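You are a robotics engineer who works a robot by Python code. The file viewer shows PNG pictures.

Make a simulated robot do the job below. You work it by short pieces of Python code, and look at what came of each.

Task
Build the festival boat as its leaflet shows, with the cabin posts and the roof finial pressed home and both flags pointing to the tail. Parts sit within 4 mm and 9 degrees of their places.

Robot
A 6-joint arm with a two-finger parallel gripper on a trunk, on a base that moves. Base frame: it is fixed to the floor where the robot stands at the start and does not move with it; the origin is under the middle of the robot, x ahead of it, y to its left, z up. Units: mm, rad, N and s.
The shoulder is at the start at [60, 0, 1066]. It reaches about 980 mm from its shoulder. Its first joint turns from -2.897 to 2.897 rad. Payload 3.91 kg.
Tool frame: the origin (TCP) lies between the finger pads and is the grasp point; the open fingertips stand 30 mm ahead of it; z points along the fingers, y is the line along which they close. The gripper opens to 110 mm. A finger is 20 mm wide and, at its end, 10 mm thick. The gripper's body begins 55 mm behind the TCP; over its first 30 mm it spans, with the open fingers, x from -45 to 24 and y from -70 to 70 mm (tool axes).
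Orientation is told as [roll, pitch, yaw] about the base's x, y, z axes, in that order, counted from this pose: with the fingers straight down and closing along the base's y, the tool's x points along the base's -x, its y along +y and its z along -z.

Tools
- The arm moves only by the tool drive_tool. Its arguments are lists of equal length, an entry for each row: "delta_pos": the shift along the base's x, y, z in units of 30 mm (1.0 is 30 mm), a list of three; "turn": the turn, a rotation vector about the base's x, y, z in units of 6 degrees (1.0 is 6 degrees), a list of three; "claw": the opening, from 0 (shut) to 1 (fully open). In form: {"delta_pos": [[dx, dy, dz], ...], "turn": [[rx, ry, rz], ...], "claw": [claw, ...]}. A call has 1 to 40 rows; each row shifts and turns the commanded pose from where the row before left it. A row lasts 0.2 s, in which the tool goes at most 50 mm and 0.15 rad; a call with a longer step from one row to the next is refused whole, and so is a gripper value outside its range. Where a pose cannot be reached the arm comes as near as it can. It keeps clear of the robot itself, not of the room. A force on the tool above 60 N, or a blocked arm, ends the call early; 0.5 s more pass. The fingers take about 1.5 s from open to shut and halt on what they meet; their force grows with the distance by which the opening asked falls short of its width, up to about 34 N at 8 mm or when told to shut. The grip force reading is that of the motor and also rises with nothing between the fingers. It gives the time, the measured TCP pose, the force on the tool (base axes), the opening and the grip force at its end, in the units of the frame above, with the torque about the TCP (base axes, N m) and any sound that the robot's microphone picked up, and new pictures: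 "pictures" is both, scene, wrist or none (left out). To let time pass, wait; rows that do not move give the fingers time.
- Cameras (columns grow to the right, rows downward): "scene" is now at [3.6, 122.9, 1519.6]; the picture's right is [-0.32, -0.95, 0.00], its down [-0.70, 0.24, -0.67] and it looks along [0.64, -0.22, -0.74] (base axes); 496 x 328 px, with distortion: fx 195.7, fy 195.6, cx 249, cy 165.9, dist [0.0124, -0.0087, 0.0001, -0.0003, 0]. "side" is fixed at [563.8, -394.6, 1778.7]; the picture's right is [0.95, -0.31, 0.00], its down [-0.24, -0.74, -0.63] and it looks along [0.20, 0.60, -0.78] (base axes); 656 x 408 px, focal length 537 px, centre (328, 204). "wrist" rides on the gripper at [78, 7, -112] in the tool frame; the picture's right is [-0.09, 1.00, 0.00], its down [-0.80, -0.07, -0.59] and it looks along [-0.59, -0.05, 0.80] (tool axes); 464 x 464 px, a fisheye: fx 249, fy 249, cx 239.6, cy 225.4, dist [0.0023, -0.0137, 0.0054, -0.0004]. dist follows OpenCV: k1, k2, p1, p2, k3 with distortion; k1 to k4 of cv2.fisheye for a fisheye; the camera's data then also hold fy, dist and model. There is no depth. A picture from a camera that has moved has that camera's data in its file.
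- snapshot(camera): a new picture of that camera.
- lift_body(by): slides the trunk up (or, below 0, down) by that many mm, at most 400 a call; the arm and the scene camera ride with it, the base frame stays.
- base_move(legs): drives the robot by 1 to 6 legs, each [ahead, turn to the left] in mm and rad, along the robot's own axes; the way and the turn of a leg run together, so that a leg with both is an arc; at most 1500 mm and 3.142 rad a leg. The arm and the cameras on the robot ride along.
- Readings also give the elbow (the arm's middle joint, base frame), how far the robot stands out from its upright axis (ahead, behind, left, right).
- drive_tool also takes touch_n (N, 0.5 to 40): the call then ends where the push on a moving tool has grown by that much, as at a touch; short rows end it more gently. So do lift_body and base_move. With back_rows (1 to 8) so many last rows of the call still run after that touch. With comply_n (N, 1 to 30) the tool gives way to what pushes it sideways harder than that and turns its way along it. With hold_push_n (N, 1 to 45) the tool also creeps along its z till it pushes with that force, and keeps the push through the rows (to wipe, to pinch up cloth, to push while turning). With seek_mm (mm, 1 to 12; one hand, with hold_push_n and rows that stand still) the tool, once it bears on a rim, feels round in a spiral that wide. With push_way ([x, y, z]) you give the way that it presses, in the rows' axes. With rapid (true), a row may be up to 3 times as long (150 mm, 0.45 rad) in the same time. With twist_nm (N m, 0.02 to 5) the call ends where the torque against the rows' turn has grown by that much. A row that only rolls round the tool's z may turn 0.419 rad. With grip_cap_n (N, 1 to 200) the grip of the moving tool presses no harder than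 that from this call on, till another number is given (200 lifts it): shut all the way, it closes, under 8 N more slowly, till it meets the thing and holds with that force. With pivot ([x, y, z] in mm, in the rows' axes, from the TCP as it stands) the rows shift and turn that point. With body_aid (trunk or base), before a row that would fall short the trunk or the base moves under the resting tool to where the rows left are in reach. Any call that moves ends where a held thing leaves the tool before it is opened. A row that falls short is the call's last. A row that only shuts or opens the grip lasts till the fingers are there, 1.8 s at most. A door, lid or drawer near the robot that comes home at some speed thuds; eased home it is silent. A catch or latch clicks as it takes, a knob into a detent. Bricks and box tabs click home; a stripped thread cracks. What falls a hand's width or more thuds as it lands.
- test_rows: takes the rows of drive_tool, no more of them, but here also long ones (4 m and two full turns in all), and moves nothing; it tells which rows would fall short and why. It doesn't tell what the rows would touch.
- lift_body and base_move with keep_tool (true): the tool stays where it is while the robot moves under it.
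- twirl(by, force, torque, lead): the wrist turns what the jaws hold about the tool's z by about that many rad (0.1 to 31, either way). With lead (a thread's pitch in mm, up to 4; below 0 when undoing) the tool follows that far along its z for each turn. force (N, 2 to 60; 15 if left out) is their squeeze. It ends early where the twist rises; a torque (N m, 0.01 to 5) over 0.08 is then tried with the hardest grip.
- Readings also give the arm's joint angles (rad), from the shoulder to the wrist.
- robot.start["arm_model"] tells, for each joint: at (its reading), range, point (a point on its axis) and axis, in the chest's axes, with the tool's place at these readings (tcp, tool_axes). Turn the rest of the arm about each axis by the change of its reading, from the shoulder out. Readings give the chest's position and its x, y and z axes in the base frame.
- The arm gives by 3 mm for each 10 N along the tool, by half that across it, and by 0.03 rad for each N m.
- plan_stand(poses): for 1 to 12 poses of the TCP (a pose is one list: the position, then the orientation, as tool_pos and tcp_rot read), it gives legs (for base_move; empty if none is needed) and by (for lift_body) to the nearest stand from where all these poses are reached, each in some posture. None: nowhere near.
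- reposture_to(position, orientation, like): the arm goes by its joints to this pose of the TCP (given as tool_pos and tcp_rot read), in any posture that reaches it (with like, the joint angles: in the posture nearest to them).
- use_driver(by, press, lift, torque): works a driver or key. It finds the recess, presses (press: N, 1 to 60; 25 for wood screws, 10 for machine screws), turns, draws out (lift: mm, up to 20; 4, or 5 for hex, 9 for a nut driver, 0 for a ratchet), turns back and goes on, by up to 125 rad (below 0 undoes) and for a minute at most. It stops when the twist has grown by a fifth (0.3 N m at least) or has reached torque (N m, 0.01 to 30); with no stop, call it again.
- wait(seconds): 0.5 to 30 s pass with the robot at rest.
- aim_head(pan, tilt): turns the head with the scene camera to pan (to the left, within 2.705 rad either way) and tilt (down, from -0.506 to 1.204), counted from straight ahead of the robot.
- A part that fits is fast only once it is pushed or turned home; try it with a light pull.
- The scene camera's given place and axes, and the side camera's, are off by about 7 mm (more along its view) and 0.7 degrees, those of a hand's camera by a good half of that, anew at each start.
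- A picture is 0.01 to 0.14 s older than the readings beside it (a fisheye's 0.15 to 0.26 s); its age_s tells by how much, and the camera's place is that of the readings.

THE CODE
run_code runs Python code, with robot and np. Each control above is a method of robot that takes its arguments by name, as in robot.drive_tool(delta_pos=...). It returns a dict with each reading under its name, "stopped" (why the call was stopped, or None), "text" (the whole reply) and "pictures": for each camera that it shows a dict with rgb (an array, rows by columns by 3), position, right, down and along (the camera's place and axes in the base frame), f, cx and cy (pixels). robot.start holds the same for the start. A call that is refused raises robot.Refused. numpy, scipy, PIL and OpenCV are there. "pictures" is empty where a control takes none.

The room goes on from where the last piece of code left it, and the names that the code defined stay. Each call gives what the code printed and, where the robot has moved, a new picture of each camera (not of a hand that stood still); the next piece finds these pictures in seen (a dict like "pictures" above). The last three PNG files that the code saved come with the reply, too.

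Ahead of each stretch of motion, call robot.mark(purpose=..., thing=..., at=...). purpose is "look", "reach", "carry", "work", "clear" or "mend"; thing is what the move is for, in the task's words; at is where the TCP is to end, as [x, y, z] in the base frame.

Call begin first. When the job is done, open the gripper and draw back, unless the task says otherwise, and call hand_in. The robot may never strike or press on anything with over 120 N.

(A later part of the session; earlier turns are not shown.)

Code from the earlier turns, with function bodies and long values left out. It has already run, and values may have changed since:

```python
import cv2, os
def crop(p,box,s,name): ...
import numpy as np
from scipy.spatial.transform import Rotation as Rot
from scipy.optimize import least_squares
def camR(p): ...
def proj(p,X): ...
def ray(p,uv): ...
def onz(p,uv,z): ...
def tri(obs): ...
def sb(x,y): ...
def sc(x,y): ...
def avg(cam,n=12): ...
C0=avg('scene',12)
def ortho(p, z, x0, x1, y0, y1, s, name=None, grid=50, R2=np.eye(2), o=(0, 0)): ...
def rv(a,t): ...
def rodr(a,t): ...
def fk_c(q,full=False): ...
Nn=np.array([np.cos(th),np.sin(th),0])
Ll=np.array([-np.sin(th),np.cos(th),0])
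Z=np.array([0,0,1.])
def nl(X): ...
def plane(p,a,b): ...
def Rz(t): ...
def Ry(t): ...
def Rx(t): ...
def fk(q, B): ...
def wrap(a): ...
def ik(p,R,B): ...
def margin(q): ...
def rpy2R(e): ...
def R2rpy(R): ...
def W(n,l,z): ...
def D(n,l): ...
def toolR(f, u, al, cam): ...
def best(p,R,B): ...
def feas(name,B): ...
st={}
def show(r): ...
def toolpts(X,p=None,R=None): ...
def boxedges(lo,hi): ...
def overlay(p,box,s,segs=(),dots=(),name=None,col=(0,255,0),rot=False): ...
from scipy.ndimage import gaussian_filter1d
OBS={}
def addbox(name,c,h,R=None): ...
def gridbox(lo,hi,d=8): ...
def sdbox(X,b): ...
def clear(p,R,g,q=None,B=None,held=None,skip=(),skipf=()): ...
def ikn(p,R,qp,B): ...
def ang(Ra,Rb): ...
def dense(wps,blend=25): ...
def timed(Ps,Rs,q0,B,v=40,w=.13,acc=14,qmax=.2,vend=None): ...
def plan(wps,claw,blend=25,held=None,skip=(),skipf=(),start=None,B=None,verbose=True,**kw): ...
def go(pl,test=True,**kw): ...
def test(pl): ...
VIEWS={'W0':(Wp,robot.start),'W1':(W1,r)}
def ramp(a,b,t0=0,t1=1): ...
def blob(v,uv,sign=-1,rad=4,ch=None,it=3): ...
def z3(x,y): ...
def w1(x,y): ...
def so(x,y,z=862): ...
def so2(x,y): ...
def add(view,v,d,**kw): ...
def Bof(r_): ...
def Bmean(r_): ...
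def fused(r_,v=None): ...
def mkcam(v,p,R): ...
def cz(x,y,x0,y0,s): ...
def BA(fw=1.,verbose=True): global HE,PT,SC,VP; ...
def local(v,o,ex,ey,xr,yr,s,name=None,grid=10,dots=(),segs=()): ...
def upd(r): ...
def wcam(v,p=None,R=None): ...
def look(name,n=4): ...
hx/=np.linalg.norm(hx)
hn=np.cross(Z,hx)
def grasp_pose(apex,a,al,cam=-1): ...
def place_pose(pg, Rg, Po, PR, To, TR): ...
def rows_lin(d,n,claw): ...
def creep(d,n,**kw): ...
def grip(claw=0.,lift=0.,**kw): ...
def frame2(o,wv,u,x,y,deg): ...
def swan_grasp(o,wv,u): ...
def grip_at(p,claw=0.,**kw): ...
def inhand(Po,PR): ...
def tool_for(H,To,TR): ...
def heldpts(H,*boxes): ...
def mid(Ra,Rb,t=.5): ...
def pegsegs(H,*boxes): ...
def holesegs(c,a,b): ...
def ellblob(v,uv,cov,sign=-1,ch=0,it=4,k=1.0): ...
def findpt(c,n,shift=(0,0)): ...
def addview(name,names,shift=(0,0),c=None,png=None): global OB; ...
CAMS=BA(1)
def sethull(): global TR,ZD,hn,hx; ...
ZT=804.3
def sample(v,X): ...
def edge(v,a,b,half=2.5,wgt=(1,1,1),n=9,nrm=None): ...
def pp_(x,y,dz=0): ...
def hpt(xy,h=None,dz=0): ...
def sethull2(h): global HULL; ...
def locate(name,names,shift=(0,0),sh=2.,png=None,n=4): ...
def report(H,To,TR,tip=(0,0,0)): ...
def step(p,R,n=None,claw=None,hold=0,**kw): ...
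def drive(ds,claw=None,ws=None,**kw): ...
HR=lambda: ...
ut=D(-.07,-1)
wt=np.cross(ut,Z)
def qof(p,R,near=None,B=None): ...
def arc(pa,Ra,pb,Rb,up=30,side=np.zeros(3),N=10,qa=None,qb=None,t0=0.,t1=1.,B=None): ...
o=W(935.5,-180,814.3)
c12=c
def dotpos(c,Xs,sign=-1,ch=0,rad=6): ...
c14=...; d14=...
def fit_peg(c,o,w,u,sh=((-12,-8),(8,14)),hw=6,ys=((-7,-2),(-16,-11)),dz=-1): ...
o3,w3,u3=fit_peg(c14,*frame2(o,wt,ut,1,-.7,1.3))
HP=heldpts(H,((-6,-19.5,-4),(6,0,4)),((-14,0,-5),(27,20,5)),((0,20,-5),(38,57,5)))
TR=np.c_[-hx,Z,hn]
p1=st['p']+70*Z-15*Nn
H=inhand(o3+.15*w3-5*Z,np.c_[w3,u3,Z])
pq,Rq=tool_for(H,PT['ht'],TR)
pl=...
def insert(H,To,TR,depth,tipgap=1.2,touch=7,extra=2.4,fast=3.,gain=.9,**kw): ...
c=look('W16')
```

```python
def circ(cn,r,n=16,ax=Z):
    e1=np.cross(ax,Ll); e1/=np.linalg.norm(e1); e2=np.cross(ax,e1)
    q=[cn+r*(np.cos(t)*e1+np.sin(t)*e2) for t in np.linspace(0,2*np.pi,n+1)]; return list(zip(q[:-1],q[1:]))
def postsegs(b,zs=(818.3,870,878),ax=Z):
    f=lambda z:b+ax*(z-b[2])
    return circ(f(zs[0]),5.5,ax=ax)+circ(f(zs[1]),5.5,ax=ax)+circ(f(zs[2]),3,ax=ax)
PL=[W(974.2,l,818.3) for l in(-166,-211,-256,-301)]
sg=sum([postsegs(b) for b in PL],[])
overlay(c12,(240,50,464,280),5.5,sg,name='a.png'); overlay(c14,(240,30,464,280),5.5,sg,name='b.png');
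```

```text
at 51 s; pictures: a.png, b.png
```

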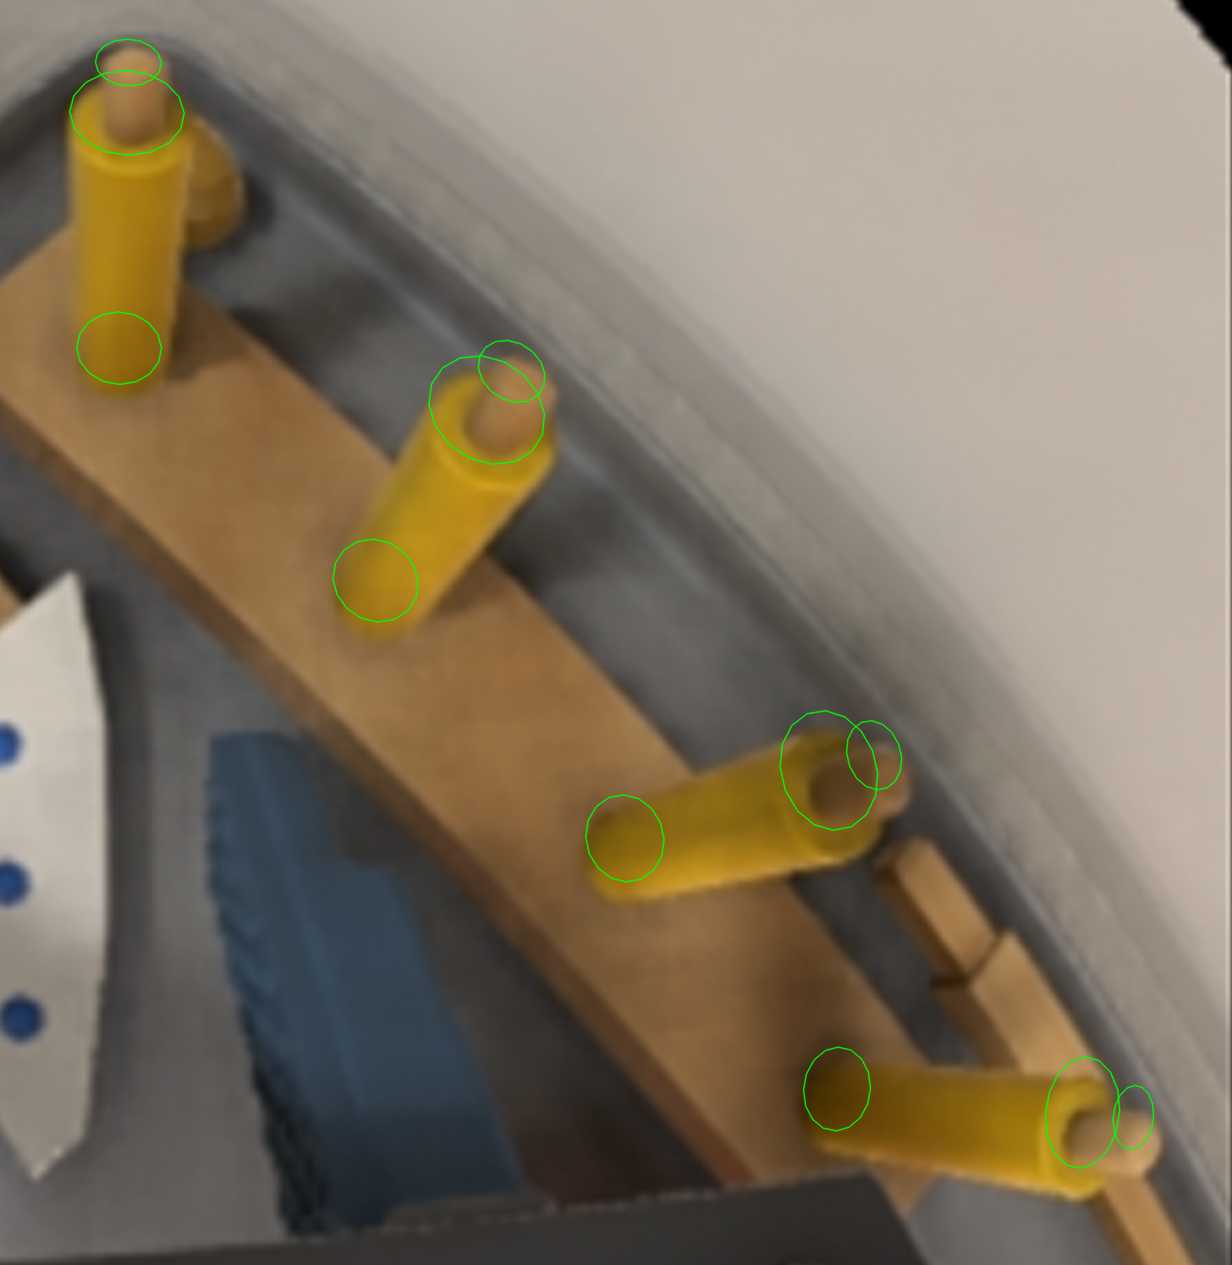

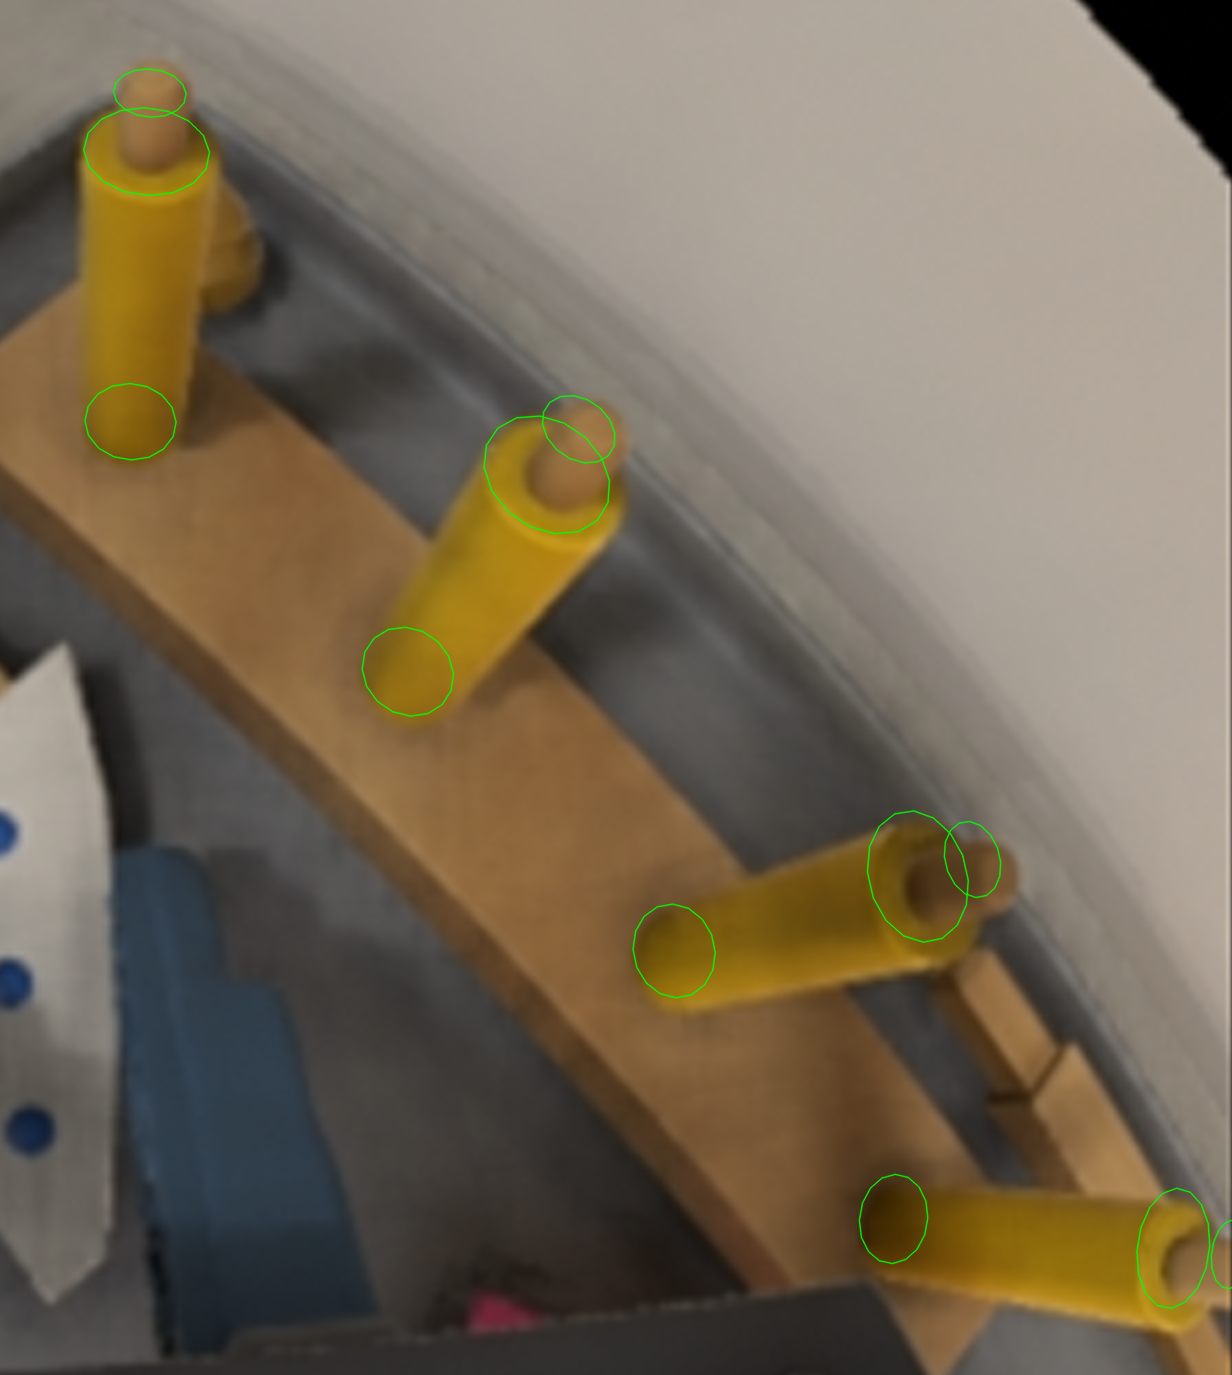

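```python
addbox('tail',hpt((-167,0),dz=29),(5,27,29),HR())
PLn=[W(973.6,l,818.3) for l in(-167.5,-212.7,-258,-303)]
for i,b in enumerate(PLn): addbox('post%d'%i,b*[1,1,0]+841*Z,(6,6,38))
def leanR(dirv,beta):  # hand leans toward dirv, camera on that side
    return toolR(Z,dirv,beta,1)
for bd in (6,10,14):
    b=np.radians(bd)
    for i in range(4):
        R=leanR(-Nn,b); tip=PLn[i]+20*Z; p=tip-30*R[:,2]; s=ik(p,R,st['B']); s2=ik(p+40*Z,R,st['B'])
        print(bd,'pick',i,s[0] if s else None,s2[0] if s2 else None,clear(p,R,26,skipf=('post%d'%i,))[:2])
    for h in ('hpTF','hpBF','hpTN','hpBN'):
        R=leanR(-hn,b); p=PT[h]+20*Z-30*R[:,2]; s=ik(p,R,st['B']); print(bd,h,s[0] if s else None,clear(p,R,24)[:2])
```

```text
6 pick 0 [-0.3   1.26  0.63 -0.03  1.15  0.29] [-0.3   1.22  0.61 -0.03  1.21  0.29] [(9.2, 'fing', 'post1'), (19.3, 'fing', 'rack')]
6 pick 1 [-0.24  1.2   0.75 -0.03  1.09  0.23] [-0.24  1.16  0.73 -0.03  1.15  0.23] [(9.2, 'fing', 'post0'), (9.3, 'fing', 'post2')]
6 pick 2 [-0.18  1.17  0.82 -0.02  1.05  0.17] [-0.18  1.12  0.81 -0.02  1.11  0.17] [(9.0, 'fing', 'post3'), (9.3, 'fing', 'post1')]
6 pick 3 [-0.12  1.14  0.87 -0.01  1.02  0.11] [-0.12  1.09  0.86 -0.01  1.08  0.11] [(9.0, 'fing', 'post2'), (19.3, 'fing', 'rack')]
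6 hpTF [-0.19  0.32  2.44 -0.09  0.28  0.32] [(1.0, 'fing', 'tail'), (19.0, 'fing', 'hull')]
6 hpBF [-0.03  0.31  2.47 -0.03  0.26  0.1 ] [(19.0, 'fing', 'hull'), (49.0, 'body', 'tail')]
6 hpTN [-0.22  0.27  2.55 -0.12  0.23  0.39] [(7.1, 'fing', 'tail'), (19.0, 'fing', 'hull')]
6 hpBN [-0.04  0.25  2.58 -0.04  0.21  0.12] [(19.0, 'fing', 'hull'), (52.7, 'body', 'tail')]
10 pick 0 [-0.31  1.19  0.79 -0.06  1.    0.31] [-0.31  1.14  0.77 -0.06  1.06  0.31] [(9.2, 'fing', 'post1'), (18.6, 'fing', 'rack')]
10 pick 1 [-0.25  1.14  0.88 -0.05  0.95  0.25] [-0.25  1.09  0.87 -0.05  1.01  0.25] [(9.2, 'fing', 'post0'), (9.3, 'fing', 'post2')]
10 pick 2 [-0.18  1.11  0.95 -0.04  0.91  0.19] [-0.18  1.06  0.94 -0.03  0.97  0.18] [(9.0, 'fing', 'post3'), (9.3, 'fing', 'post1')]
10 pick 3 [-0.12  1.09  0.99 -0.02  0.89  0.12] [-0.12  1.04  0.98 -0.02  0.95  0.12] [(9.0, 'fing', 'post2'), (18.6, 'fing', 'rack')]
10 hpTF [-0.2   0.31  2.49 -0.24  0.18  0.48] [(-0.7, 'fing', 'tail'), (18.3, 'fing', 'hull')]
10 hpBF [-0.03  0.29  2.51 -0.08  0.16  0.16] [(18.3, 'fing', 'hull'), (47.7, 'body', 'tail')]
10 hpTN [-0.24  0.25  2.59 -0.37  0.14  0.64] [(7.2, 'fing', 'tail'), (18.3, 'fing', 'hull')]
10 hpBN [-0.04  0.24  2.62 -0.14  0.11  0.23] [(18.3, 'fing', 'hull'), (53.8, 'fing', 'tail')]
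14 pick 0 [-0.31  1.13  0.91 -0.09  0.87  0.34] [-0.31  1.08  0.9  -0.09  0.93  0.34] [(9.2, 'fing', 'post1'), (17.9, 'fing', 'rack')]
14 pick 1 [-0.25  1.09  0.99 -0.08  0.82  0.28] [-0.25  1.04  0.99 -0.07  0.88  0.27] [(9.2, 'fing', 'post0'), (9.3, 'fing', 'post2')]
14 pick 2 [-0.19  1.07  1.05 -0.06  0.78  0.21] [-0.19  1.01  1.04 -0.05  0.84  0.2 ] [(9.0, 'fing', 'post3'), (9.3, 'fing', 'post1')]
14 pick 3 [-0.13  1.05  1.09 -0.04  0.76  0.13] [-0.13  0.99  1.08 -0.04  0.82  0.13] [(9.0, 'fing', 'post2'), (17.9, 'fing', 'rack')]
14 hpTF [-0.22  0.29  2.53 -0.67  0.1   0.93] [(-2.0, 'fing', 'tail'), (17.6, 'fing', 'hull')]
14 hpBF [-0.03  0.28  2.56 -0.32  0.06  0.4 ] [(17.6, 'fing', 'hull'), (46.6, 'body', 'tail')]
14 hpTN [-0.26  0.24  2.64 -1.2   0.08  1.49] [(7.3, 'fing', 'tail'), (17.6, 'fing', 'hull')]
14 hpBN [-0.05  0.23  2.67 -1.42  0.02  1.51] [(17.6, 'fing', 'hull'), (54.1, 'fing', 'tail')]
at 51 s; pictures: none, as the robot has not moved
```

```python
order=['hpTF','hpBF','hpTN','hpBN']; b=np.radians(7)
for k,h in enumerate(order):
    for j,h2 in enumerate(order):
        if j<k: addbox('P'+h2,PT[h2]+30*Z,(6,6,30),HR())
        else: OBS.pop('P'+h2,None)
    for yaw in (-120,-90,-70,-50,-30,30,50,70,90,120):
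        R=leanR(Rz(np.radians(yaw))@-hn,b); p=PT[h]+22*Z-30*R[:,2]; s=ik(p,R,st['B'])
        print(h,yaw,s[0],'%.2f'%margin(s[0]),clear(p,R,21,skipf=('hull',))[:1])
for h in order: OBS.pop('P'+h,None)
```

```text
hpTF -120 [-0.23  0.38  2.31 -0.17  0.54  2.52] 0.25 [(1.1, 'fing', 'tail')]
hpTF -90 [-0.25  0.36  2.35 -0.26  0.48  2.1 ] 0.22 [(12.4, 'fing', 'tail')]
hpTF -70 [-0.26  0.35  2.38 -0.3   0.42  1.8 ] 0.19 [(16.9, 'fing', 'tail')]
hpTF -50 [-0.25  0.34  2.41 -0.32  0.37  1.46] 0.16 [(16.4, 'fing', 'tail')]
hpTF -30 [-0.23  0.32  2.43 -0.29  0.31  1.07] 0.13 [(11.9, 'fing', 'tail')]
hpTF 30 [-0.15  0.31  2.45  0.15  0.27 -0.47] 0.12 [(3.4, 'fing', 'tail')]
hpTF 50 [-0.12  0.32  2.44  0.27  0.3  -0.96] 0.13 [(3.8, 'fing', 'tail')]
hpTF 70 [-0.11  0.33  2.41  0.31  0.35 -1.36] 0.15 [(10.7, 'fing', 'tail')]
hpTF 90 [-0.1   0.35  2.39  0.31  0.41 -1.71] 0.18 [(17.1, 'fing', 'tail')]
hpTF 120 [-0.1   0.37  2.34  0.24  0.49 -2.17] 0.22 [(23.2, 'fing', 'tail')]
hpBF -120 [-0.09  0.37  2.35 -0.2   0.51  2.4 ] 0.22 [(24.8, 'fing', 'PhpTF')]
hpBF -90 [-0.1   0.35  2.39 -0.28  0.44  1.98] 0.18 [(34.4, 'fing', 'PhpTF')]
hpBF -70 [-0.1   0.33  2.41 -0.32  0.39  1.67] 0.15 [(29.1, 'fing', 'PhpTF')]
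hpBF -50 [-0.09  0.32  2.44 -0.32  0.33  1.31] 0.12 [(20.8, 'fing', 'PhpTF')]
hpBF -30 [-0.07  0.31  2.46 -0.26  0.28  0.89] 0.10 [(17.8, 'fing', 'PhpTF')]
hpBF 30 [ 0.02  0.3   2.47  0.22  0.27 -0.7 ] 0.10 [(21.6, 'fing', 'PhpTF')]
hpBF 50 [ 0.04  0.31  2.45  0.31  0.31 -1.16] 0.12 [(27.8, 'fing', 'PhpTF')]
hpBF 70 [ 0.06  0.33  2.43  0.33  0.37 -1.53] 0.14 [(34.1, 'fing', 'PhpTF')]
hpBF 90 [ 0.06  0.34  2.4   0.3   0.42 -1.86] 0.17 [(39.3, 'fing', 'PhpTF')]
hpBF 120 [ 0.05  0.36  2.36  0.22  0.5  -2.3 ] 0.21 [(30.9, 'fing', 'PhpTF')]
hpTN -120 [-0.26  0.33  2.42 -0.18  0.49  2.56] 0.14 [(2.8, 'fing', 'PhpTF')]
hpTN -90 [-0.29  0.31  2.46 -0.28  0.43  2.16] 0.11 [(6.5, 'fing', 'PhpTF')]
hpTN -70 [-0.29  0.29  2.49 -0.34  0.38  1.87] 0.08 [(4.3, 'fing', 'tail')]
hpTN -50 [-0.29  0.28  2.52 -0.37  0.32  1.55] 0.05 [(2.0, 'fing', 'tail')]
hpTN -30 [-0.27  0.27  2.54 -0.35  0.27  1.17] 0.03 [(3.6, 'fing', 'tail')]
hpTN 30 [-0.18  0.26  2.56  0.17  0.21 -0.47] 0.01 [(16.6, 'fing', 'PhpTF')]
hpTN 50 [-0.15  0.26  2.55  0.32  0.25 -0.98] 0.02 [(10.3, 'fing', 'PhpTF')]
hpTN 70 [-0.13  0.27  2.53  0.37  0.3  -1.4 ] 0.04 [(5.7, 'fing', 'PhpTF')]
hpTN 90 [-0.11  0.29  2.5   0.35  0.36 -1.74] 0.07 [(6.5, 'fing', 'PhpTF')]
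hpTN 120 [-0.12  0.31  2.46  0.28  0.43 -2.18] 0.11 [(2.8, 'fing', 'PhpTF')]
hpBN -120 [-0.1   0.31  2.46 -0.22  0.46  2.44] 0.11 [(2.8, 'fing', 'PhpBF')]
hpBN -90 [-0.12  0.29  2.5  -0.32  0.39  2.04] 0.07 [(6.5, 'fing', 'PhpBF')]
hpBN -70 [-0.12  0.27  2.53 -0.37  0.34  1.74] 0.04 [(5.7, 'fing', 'PhpBF')]
hpBN -50 [-0.11  0.26  2.55 -0.38  0.29  1.39] 0.01 [(10.3, 'fing', 'PhpBF')]
hpBN -30 [-0.09  0.25  2.57 -0.33  0.23  0.97] -0.01 [(16.6, 'fing', 'PhpBF')]
hpBN 30 [ 0.01  0.25  2.58  0.27  0.22 -0.75] -0.01 [(16.6, 'fing', 'PhpBF')]
hpBN 50 [ 0.04  0.25  2.56  0.37  0.26 -1.22] 0.00 [(10.3, 'fing', 'PhpBF')]
hpBN 70 [ 0.06  0.27  2.54  0.38  0.32 -1.59] 0.03 [(5.7, 'fing', 'PhpBF')]
hpBN 90 [ 0.06  0.28  2.51  0.34  0.37 -1.91] 0.05 [(6.5, 'fing', 'PhpBF')]
hpBN 120 [ 0.05  0.3   2.47  0.25  0.44 -2.33] 0.10 [(2.8, 'fing', 'PhpBF')]
at 51 s; pictures: none, as the robot has not moved
```

```python
lb=onz(SC,[(113,145),(241,215)],802); lt=tri([(SC,(271,91)),(C0,(91.5,131))])[0]; print(nl(lb),nl(lt))
up_=lt-lb[1]; up_-=(up_@Ll)*Ll; Lh=np.linalg.norm(up_); up_/=Lh
addbox('leaflet',lb[1]+up_*Lh/2+205*Ll,(8,213,Lh/2+8),np.c_[np.cross(Ll,up_),Ll,up_])
addbox('leafback',W(860,145,900),(50,213,100))
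def post_grasp(i,bd,h=21):
    R=leanR(-Nn,np.radians(bd)); return PLn[i]+h*Z-30*R[:,2],R
pg,Rg=post_grasp(0,6)
pa=st['p']-42*st['R'][:,2]
wps=arc(pa,st['R'],pg+75*Z-10*Nn,Rg,up=45,side=-60*Ll,N=12)+[(pg+47*Z,Rg)]
pl=plan(wps,ramp(.36,.24,.3,.6),skipf=('tail',),w=.146,qmax=.23); print(pl['clear'][:10]); test(pl)
```

```text
[[709.46 347.2  802.  ]
 [718.7  -70.6  802.  ]] [[ 860.62  -74.04 1075.52]]
rows 26 joint margin 0.29 min|q5| 1.23 q end [-0.3   1.21  0.6  -0.03  1.23  0.29] clear [(9.8, ('fing', 'hull'), 1), (9.9, ('fing', 'post0'), 26), (17.4, ('fing', 'post1'), 26), (35.5, ('body', 'wall'), 26)]
[(9.8, ('fing', 'hull'), 1), (9.9, ('fing', 'post0'), 26), (17.4, ('fing', 'post1'), 26), (35.5, ('body', 'wall'), 26), (37.3, ('body', 'roof0'), 1), (41.0, ('wrist', 'wall'), 26), (44.0, ('body', 'leafback'), 24), (46.6, ('fing', 'table'), 1), (47.7, ('wrist', 'leaflet'), 2), (59.1, ('wrist', 'leafback'), 3)]
every row is in reach
at 51 s; pictures: scene, wrist, side
```

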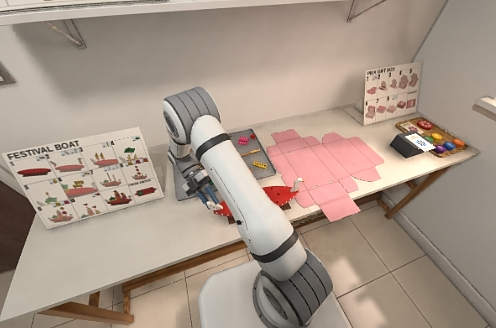

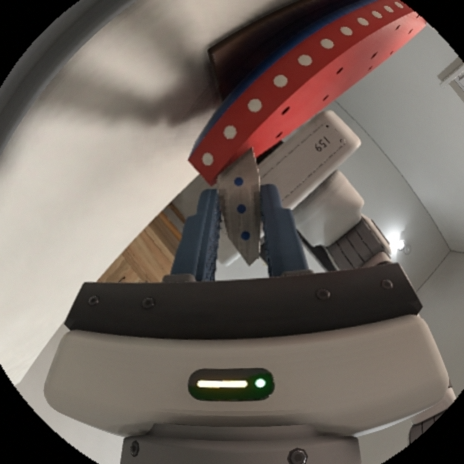

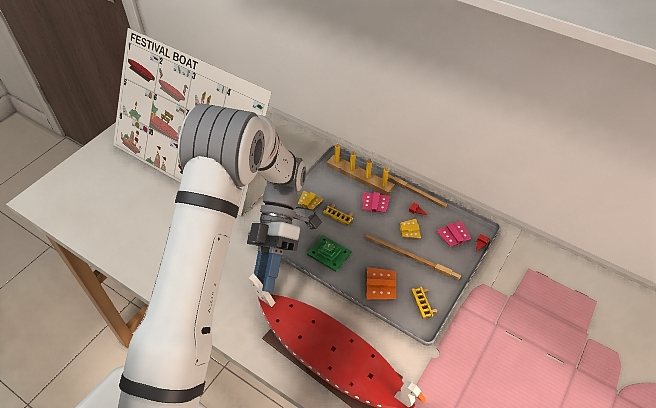

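```python
robot.mark(purpose='clear',thing='tail',at=pa.tolist())
r=grip(.36,0)
pl=plan(wps,ramp(.36,.24,.3,.6),skipf=('tail',),w=.146,qmax=.23)
robot.mark(purpose='reach',thing='cabin post 1',at=pg.tolist())
r=go(pl); c17=look('W17')
def postsegs(b,zs=(818.3,869.5,878.3),ax=Z):
    f=lambda z:b+ax*(z-b[2])
    return circ(f(zs[0]),6,ax=ax)+circ(f(zs[1]),6,ax=ax)+circ(f(zs[2]),3,ax=ax)
overlay(c17,(90,100,300,290),6.5,sum([postsegs(b) for b in PLn],[]),name='a.png');
```

```text
stop: None | t 52.2 nl [ 587.02 -252.97  885.55] F(nlz) [-0.38  0.81  0.5 ] M [0.01, 0.0, -0.04] open 39.8 grip 0.1 q [-0.37  0.91  1.69 -0.04  1.61 -2.39]
    mean force: [0.07, -0.25, 0.34]
    joints allow a turn about the tool's z of: [5.411, -0.524]
rows 26 joint margin 0.29 min|q5| 1.23 q end [-0.3   1.21  0.6  -0.03  1.23  0.29] clear [(9.9, ('fing', 'hull'), 1), (9.9, ('fing', 'post0'), 26), (17.4, ('fing', 'post1'), 26), (35.5, ('body', 'wall'), 26)]
stop: None | t 57.9 nl [ 970.33 -166.78  916.07] F(nlz) [-0.07 -0.58 -0.3 ] M [0.0, 0.0, 0.03] open 26.7 grip 0.0 q [-0.3   1.22  0.58 -0.04  1.24  0.29]
    joints allow a turn about the tool's z of: [2.618, -3.316]
   off target nlz [-0.13  0.72 -0.07] deg 0.40
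at 58 s; pictures: scene, wrist, side, a.png
```

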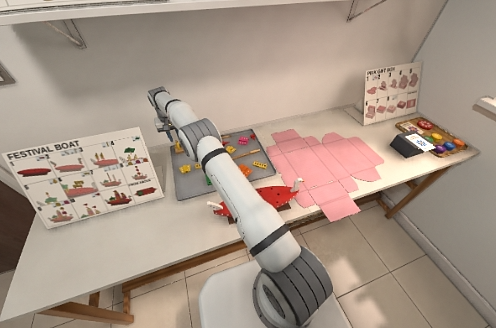

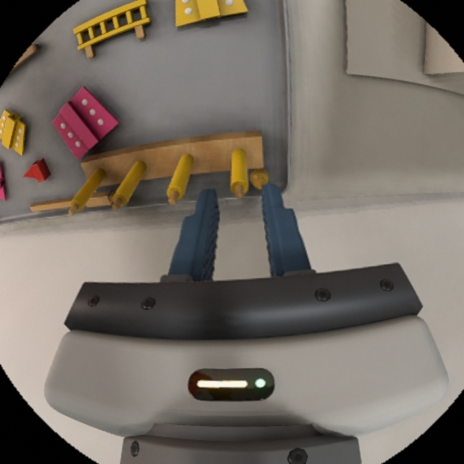

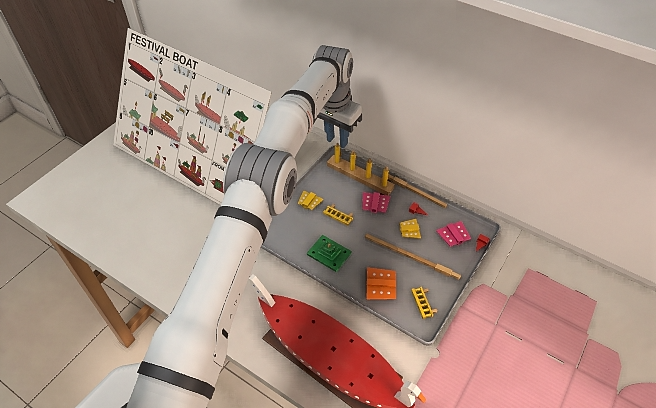

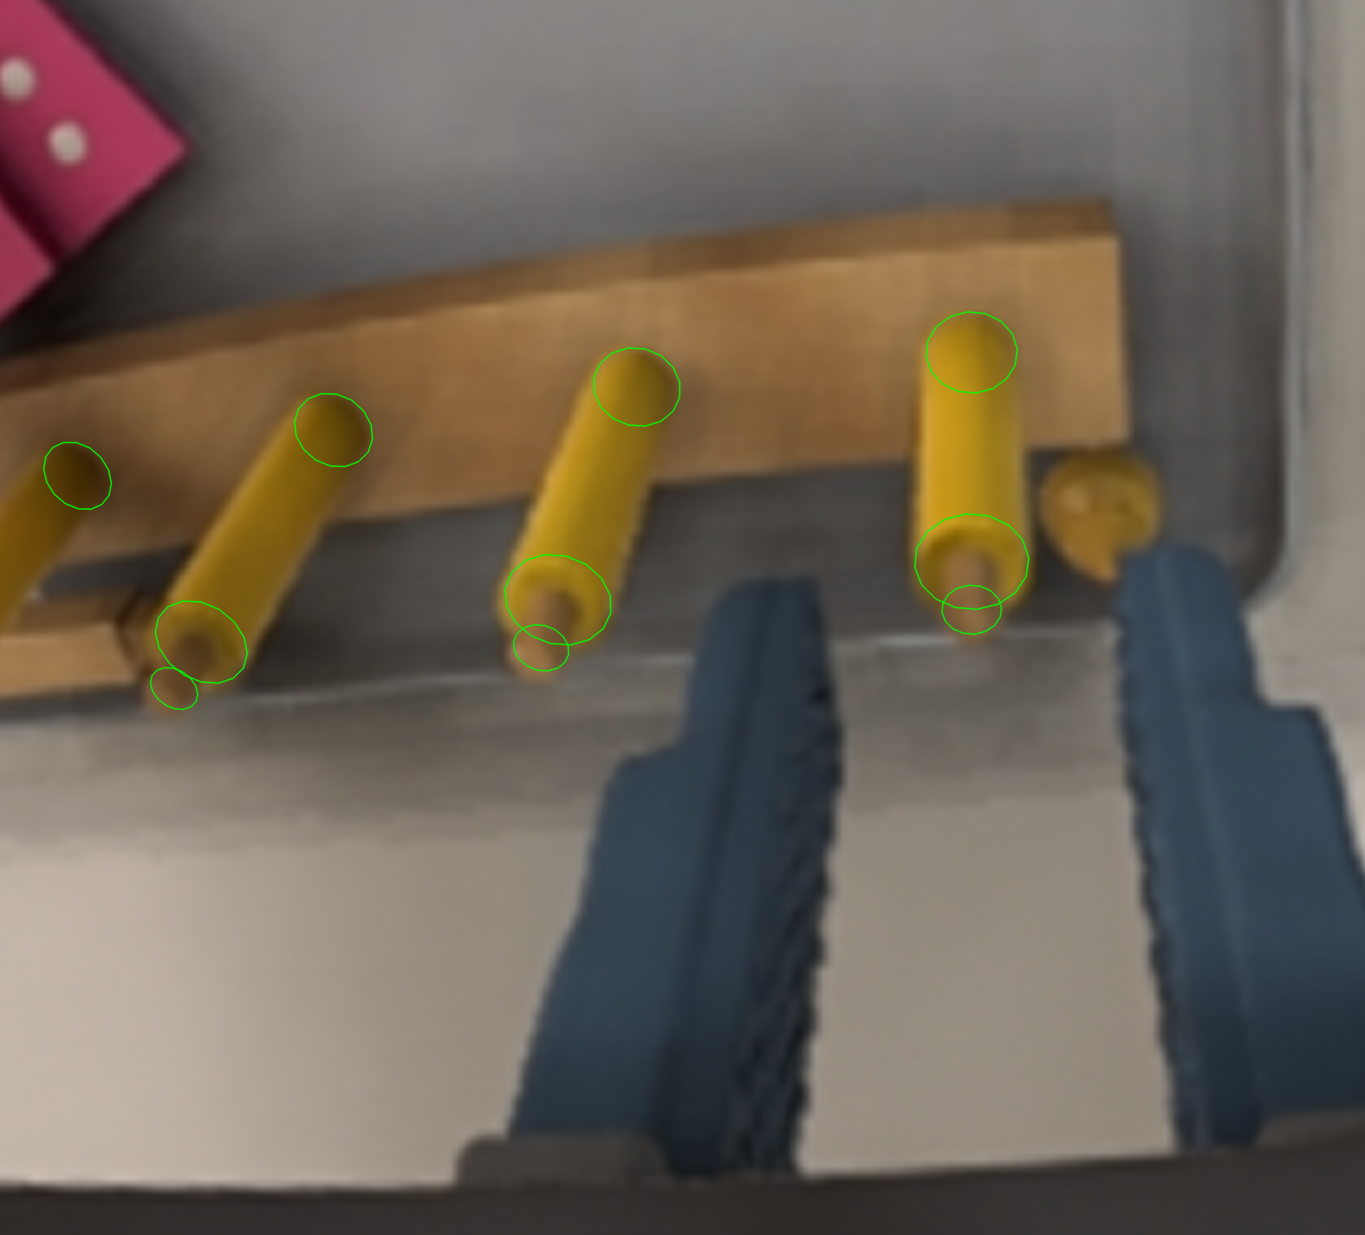

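```python
def chan_yel(v):
    im=v['f32']; return im[...,2]/(im[...,0]+8)
def snap(g,uv,nr,half=2.5,sign=0):
    s=np.arange(-half,half+.01,.1); out=[]
    for p,n in zip(uv,nr):
        t=np.array([-n[1],n[0]]); pr=0
        for k in(-1,0,1):
            q=(p+np.outer(s,n)+k*t*.8).astype(np.float32); pr=pr+cv2.remap(g.astype(np.float32),q[:,0][None],q[:,1][None],cv2.INTER_CUBIC)[0]
        d=gaussian_filter1d(pr,3,order=1,mode='nearest'); d=np.abs(d) if sign==0 else d*sign; i=d.argmax(); m=(d>.5*d[i])&(np.abs(s-s[i])<1.5)
        out.append(p+n*((d[m]*s[m]).sum()/d[m].sum() if m.any() else 0))
    return np.array(out)
def cyl_contour(c,b,ax,r,zs,arcs):
    """silhouette points at heights zs along ax from b; arcs: (height,radius,angles from the camera's side)"""
    v=c['position']-b; v=v-(v@ax)*ax; D_=np.linalg.norm(v); e1=v/D_; e2=np.cross(ax,e1); a0=np.arccos(r/D_); X=[];X2=[]
    for z in zs:
        for s in(-1,1):
            d=np.cos(a0)*e1+s*np.sin(a0)*e2; X.append(b+z*ax+r*d); X2.append(b+z*ax+r*d+ax)
    for z,rr,angs in arcs:
        for a in np.radians(angs):
            X.append(b+z*ax+rr*(np.cos(a)*e1+np.sin(a)*e2)); X2.append(b+z*ax+rr*(np.cos(a+.05)*e1+np.sin(a+.05)*e2))
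    uv=proj(c,X); t=proj(c,X2)-uv; t/=np.linalg.norm(t,axis=1)[:,None]; return uv,np.c_[-t[:,1],t[:,0]]
vw=['W12','W14','W17']; base={k:fused(VIEWS[k][1],VIEWS[k][0]) for k in vw}; Gs={k:chan_yel(VIEWS[k][0]) for k in vw}
def model(x):
    out=[]
    for j,k in enumerate(vw):
        d=x[12+6*j:18+6*j]; c=wcam(VIEWS[k][0],base[k][0]+d[:3],Rot.from_rotvec(d[3:]).as_matrix()@base[k][1])
        for i in range(4):
            b=np.r_[x[2*i:2*i+2],x[8]]; arcs=[(0,x[11],[-50,-25,0,25,50])]
            if not(i==3 and k=='W14'): arcs+=[(x[10]-x[8],2.5,[160,180,200])]
            arcs+=[(x[9]-x[8],x[11]-.3,[110,125,-110,-125])] if i!=0 else []
            out.append((k,)+cyl_contour(c,b,Z,x[11],np.arange(6,48,6),arcs))
    return out
x=np.r_[np.ravel([b[:2] for b in PLn]),818.3,870,879.5,6,np.zeros(18)]
for it in range(3):
    ms=[(snap(Gs[k],uv,nr),nr) for k,uv,nr in model(x)]
    def res(x): return np.concatenate([((uv-m)*nr).sum(1)/.3 for (k,uv,_),(m,nr) in zip(model(x),ms)]+[x[12:]/np.tile([.4,.4,.4,.0007,.0007,.0007],3)])
    s=least_squares(res,x,loss='cauchy'); x=s.x
print(nl(np.c_[x[:8].reshape(4,2),np.zeros(4)]),x[8:12],x[12:].reshape(3,6)[:,:3],np.median(np.abs(res(x)))*.3, np.sqrt(np.diag(np.linalg.inv(s.jac.T@s.jac)))[:12])
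PLn=[np.r_[x[2*i:2*i+2],x[8]] for i in range(4)]; PZ=x[8:11].copy()
st['p'],st['R']=base['W17'][0]+x[24:27],Rot.from_rotvec(x[27:30]).as_matrix()@base['W17'][1]; c17=wcam(VIEWS['W17'][0]); CAMS['W17']=c17
CAMS['W12']=wcam(VIEWS['W12'][0],base['W12'][0]+x[12:15],Rot.from_rotvec(x[15:18]).as_matrix()@base['W12'][1])
overlay(c17,(60,130,290,230),6,sum([postsegs(b,PZ) for b in PLn],[]),name='a.png');
```

```text
[[ 972.53 -168.52    0.  ]
 [ 972.24 -212.67    0.  ]
 [ 971.97 -256.66    0.  ]
 [ 971.95 -300.92    0.  ]] [822.59 873.52 882.3    6.11] [[ 0.17  0.65  0.02]
 [-0.   -0.06  0.08]
 [-0.17 -0.14 -0.11]] 0.3054513548294018 [0.38 0.61 0.55 0.41 0.74 0.32 0.95 0.45 1.34 0.95 0.84 0.06]
at 58 s; pictures: a.png
```

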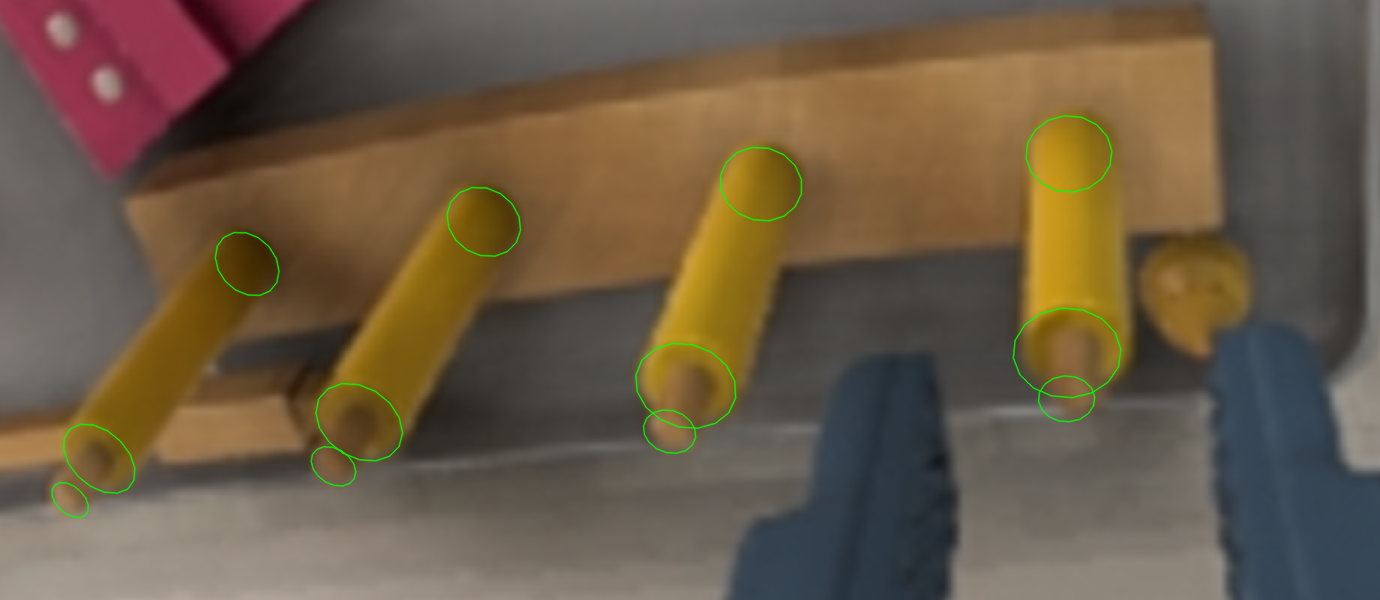

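```python
bot=onz(c17,cz(1202,6,60,130,6),ZT)[0]; d=ray(c17,cz(1212,38,60,130,6))[0]; t=((bot-c17['position'])[:2]@d[:2])/(d[:2]@d[:2]); print('rack corner',nl(bot),nl(c17['position']+t*d))
print(tri([(c17,cz(1212,38,60,130,6)),(CAMS['W12'],z3(686,331))]))
vw=['W2','W12','W14','W17']; base={k:fused(VIEWS[k][1],VIEWS[k][0]) for k in vw}; base['W2']=VP['W2']; Gs={k:chan_yel(VIEWS[k][0]) for k in vw}
def axis(x,i): a=np.r_[x[12+2*i:14+2*i],1]; return a/np.linalg.norm(a)
def model(x):
    out=[]
    for j,k in enumerate(vw):
        d=x[20+6*j:26+6*j]; c=wcam(VIEWS[k][0],base[k][0]+d[:3],Rot.from_rotvec(d[3:]).as_matrix()@base[k][1])
        for i in range(4 if k!='W2' else 2):
            b=np.r_[x[2*i:2*i+2],x[8]]; arcs=[(0,x[11],[-50,-25,0,25,50])]
            if not(i==3 and k=='W14') and k!='W2': arcs+=[(x[10]-x[8],2.5,[160,180,200])]
            arcs+=[(x[9]-x[8],x[11]-.3,[110,125,-110,-125])] if i!=0 and k!='W2' else []
            out.append((k,)+cyl_contour(c,b,axis(x,i),x[11],np.arange(6,48,6),arcs))
    return out
x=np.r_[np.ravel([b[:2] for b in PLn]),820.3,872,881,6,np.zeros(8+24)]
for it in range(4):
    ms=[(snap(Gs[k],uv,nr),nr) for k,uv,nr in model(x)]
    def res(x): return np.concatenate([((uv-m)*nr).sum(1)/.3 for (k,uv,_),(m,nr) in zip(model(x),ms)]+[x[12:20]/.02,x[20:]/np.tile([.3,.3,.3,.0006,.0006,.0006],4)])
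    s=least_squares(res,x,loss='cauchy'); x=s.x
print(nl(np.c_[x[:8].reshape(4,2),np.zeros(4)]),x[8:12],np.degrees(nl(np.array([axis(x,i) for i in range(4)]))[:,:2]),x[20:].reshape(4,6)[:,:3],np.median(np.abs(res(x)))*.3, np.sqrt(np.diag(np.linalg.inv(s.jac.T@s.jac)))[:20])
PLn=[np.r_[x[2*i:2*i+2],x[8]] for i in range(4)]; PAx=[axis(x,i) for i in range(4)]; PZ=x[8:11].copy()
st['p'],st['R']=base['W17'][0]+x[38:41],Rot.from_rotvec(x[41:44]).as_matrix()@base['W17'][1]; c17=wcam(VIEWS['W17'][0]); CAMS['W17']=c17
CAMS['W12']=wcam(VIEWS['W12'][0],base['W12'][0]+x[26:29],Rot.from_rotvec(x[29:32]).as_matrix()@base['W12'][1])
sg=sum([postsegs(b,PZ,a) for b,a in zip(PLn,PAx)],[])
overlay(c17,(60,130,290,230),6,sg,name='a.png'); overlay(CAMS['W12'],(240,50,464,280),5,sg,name='b.png');
```

```text
rack corner [[ 958.7  -147.81  804.3 ]] [[ 958.64 -147.4   817.58]]
(array([844.54, 477.11, 818.98]), [0.6, 0.6])
[[ 973.03 -168.64    0.  ]
 [ 972.52 -213.33    0.  ]
 [ 971.94 -257.43    0.  ]
 [ 971.33 -302.04    0.  ]] [821.57 872.85 881.8    6.17] [[-0.91  0.39]
 [-0.38  0.35]
 [-0.34 -0.13]
 [ 0.28  0.12]] [[ 0.7   0.   -0.02]
 [ 0.01  0.17  0.  ]
 [-0.03 -0.79 -0.02]
 [-0.09 -0.03  0.04]] 0.3208266271610435 [0.26 0.42 0.34 0.33 0.44 0.28 0.55 0.33 0.7  0.57 0.53 0.04 0.   0.01 0.   0.   0.01 0.   0.01 0.  ]
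at 58 s; pictures: a.png, b.png
```

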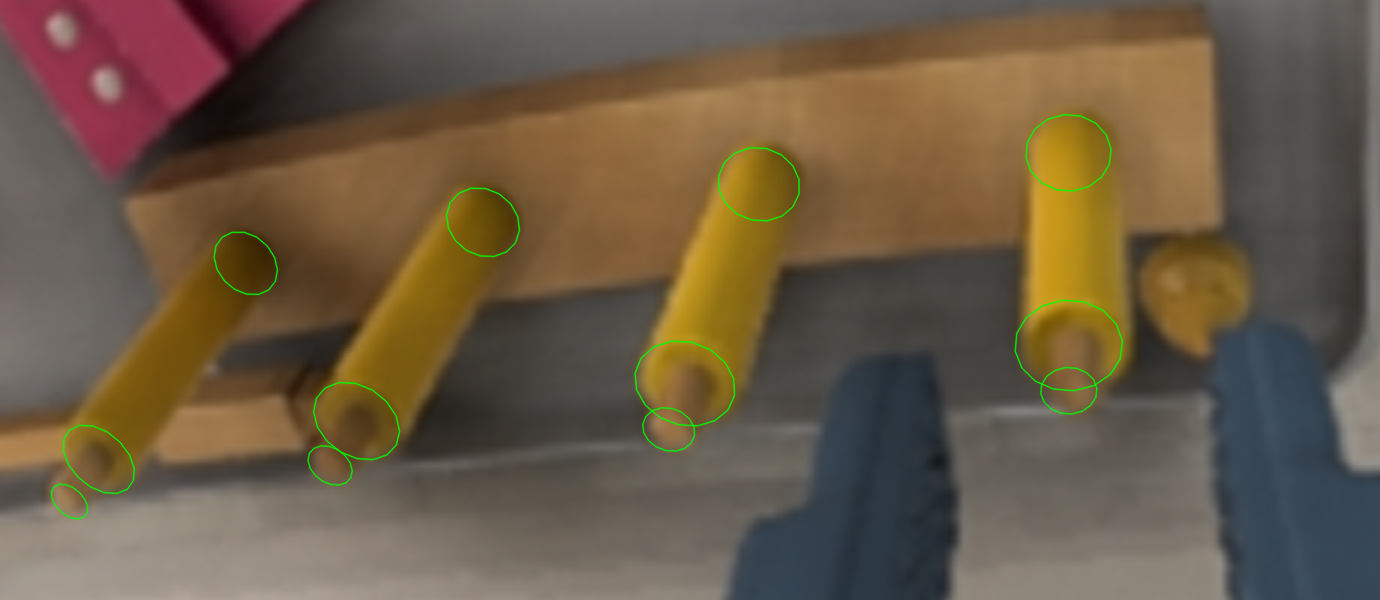

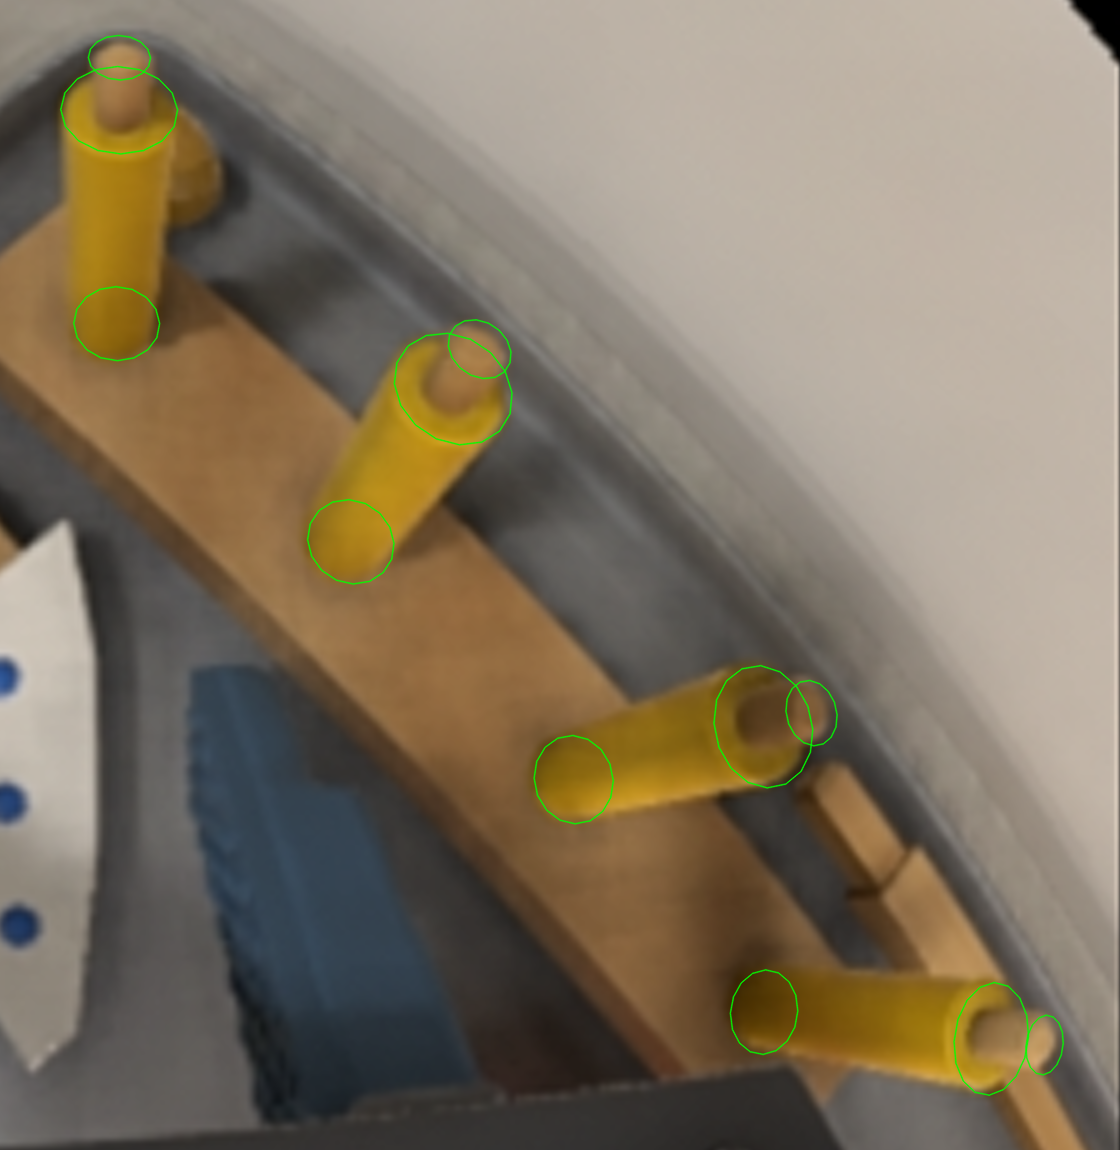

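```python
Gs={k:VIEWS[k][0]['f32'][...,2]*1.0-VIEWS[k][0]['f32'][...,0]*.25 for k in vw}
x=np.r_[np.ravel([W(973.6,l,0)[:2] for l in(-167.5,-212.6,-257.7,-302.8)]),818.8,870.8,879.8,6,np.zeros(8+24)]
for it in range(4):
    ms=[(snap(Gs[k],uv,nr,2.),nr) for k,uv,nr in model(x)]
    def res(x):
        b=x[:8].reshape(4,2); d=np.diff(b,axis=0)
        return np.concatenate([((uv-m)*nr).sum(1)/.4 for (k,uv,_),(m,nr) in zip(model(x),ms)]+[x[12:20]/.01,x[20:]/np.tile([.3,.3,.3,.0006,.0006,.0006],4),[(x[8]-818.6)/.5],(np.linalg.norm(d,axis=1)-45)/.15,(d-d.mean(0)).ravel()/.15])
    s=least_squares(res,x,loss='soft_l1'); x=s.x
print(nl(np.c_[x[:8].reshape(4,2),np.zeros(4)]),x[8:12],np.degrees(nl(np.array([axis(x,i) for i in range(4)]))[:,:2]),x[20:].reshape(4,6)[:,:3],np.median(np.abs(res(x)))*.4)
PLn=[np.r_[x[2*i:2*i+2],x[8]] for i in range(4)]; PAx=[axis(x,i) for i in range(4)]; PZ=x[8:11].copy()
st['p'],st['R']=base['W17'][0]+x[38:41],Rot.from_rotvec(x[41:44]).as_matrix()@base['W17'][1]; c17=wcam(VIEWS['W17'][0]); CAMS['W17']=c17
CAMS['W12']=wcam(VIEWS['W12'][0],base['W12'][0]+x[26:29],Rot.from_rotvec(x[29:32]).as_matrix()@base['W12'][1])
sg=sum([postsegs(b,PZ,a) for b,a in zip(PLn,PAx)],[])
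overlay(c17,(60,130,290,230),6,sg,name='a.png'); overlay(CAMS['W12'],(240,50,464,280),5,sg,name='b.png');
```

```text
[[ 972.94 -167.04    0.  ]
 [ 972.8  -211.97    0.  ]
 [ 972.73 -256.88    0.  ]
 [ 972.58 -301.89    0.  ]] [818.6  872.97 880.64   5.23] [[ 0.48  0.04]
 [ 0.91 -0.28]
 [ 0.46 -0.6 ]
 [ 0.01 -0.2 ]] [[ 0.39 -0.14 -0.06]
 [ 0.    0.26  0.27]
 [-0.03 -0.41  0.15]
 [-0.29  0.21 -0.69]] 0.22532053775735725
at 58 s; pictures: a.png, b.png
```

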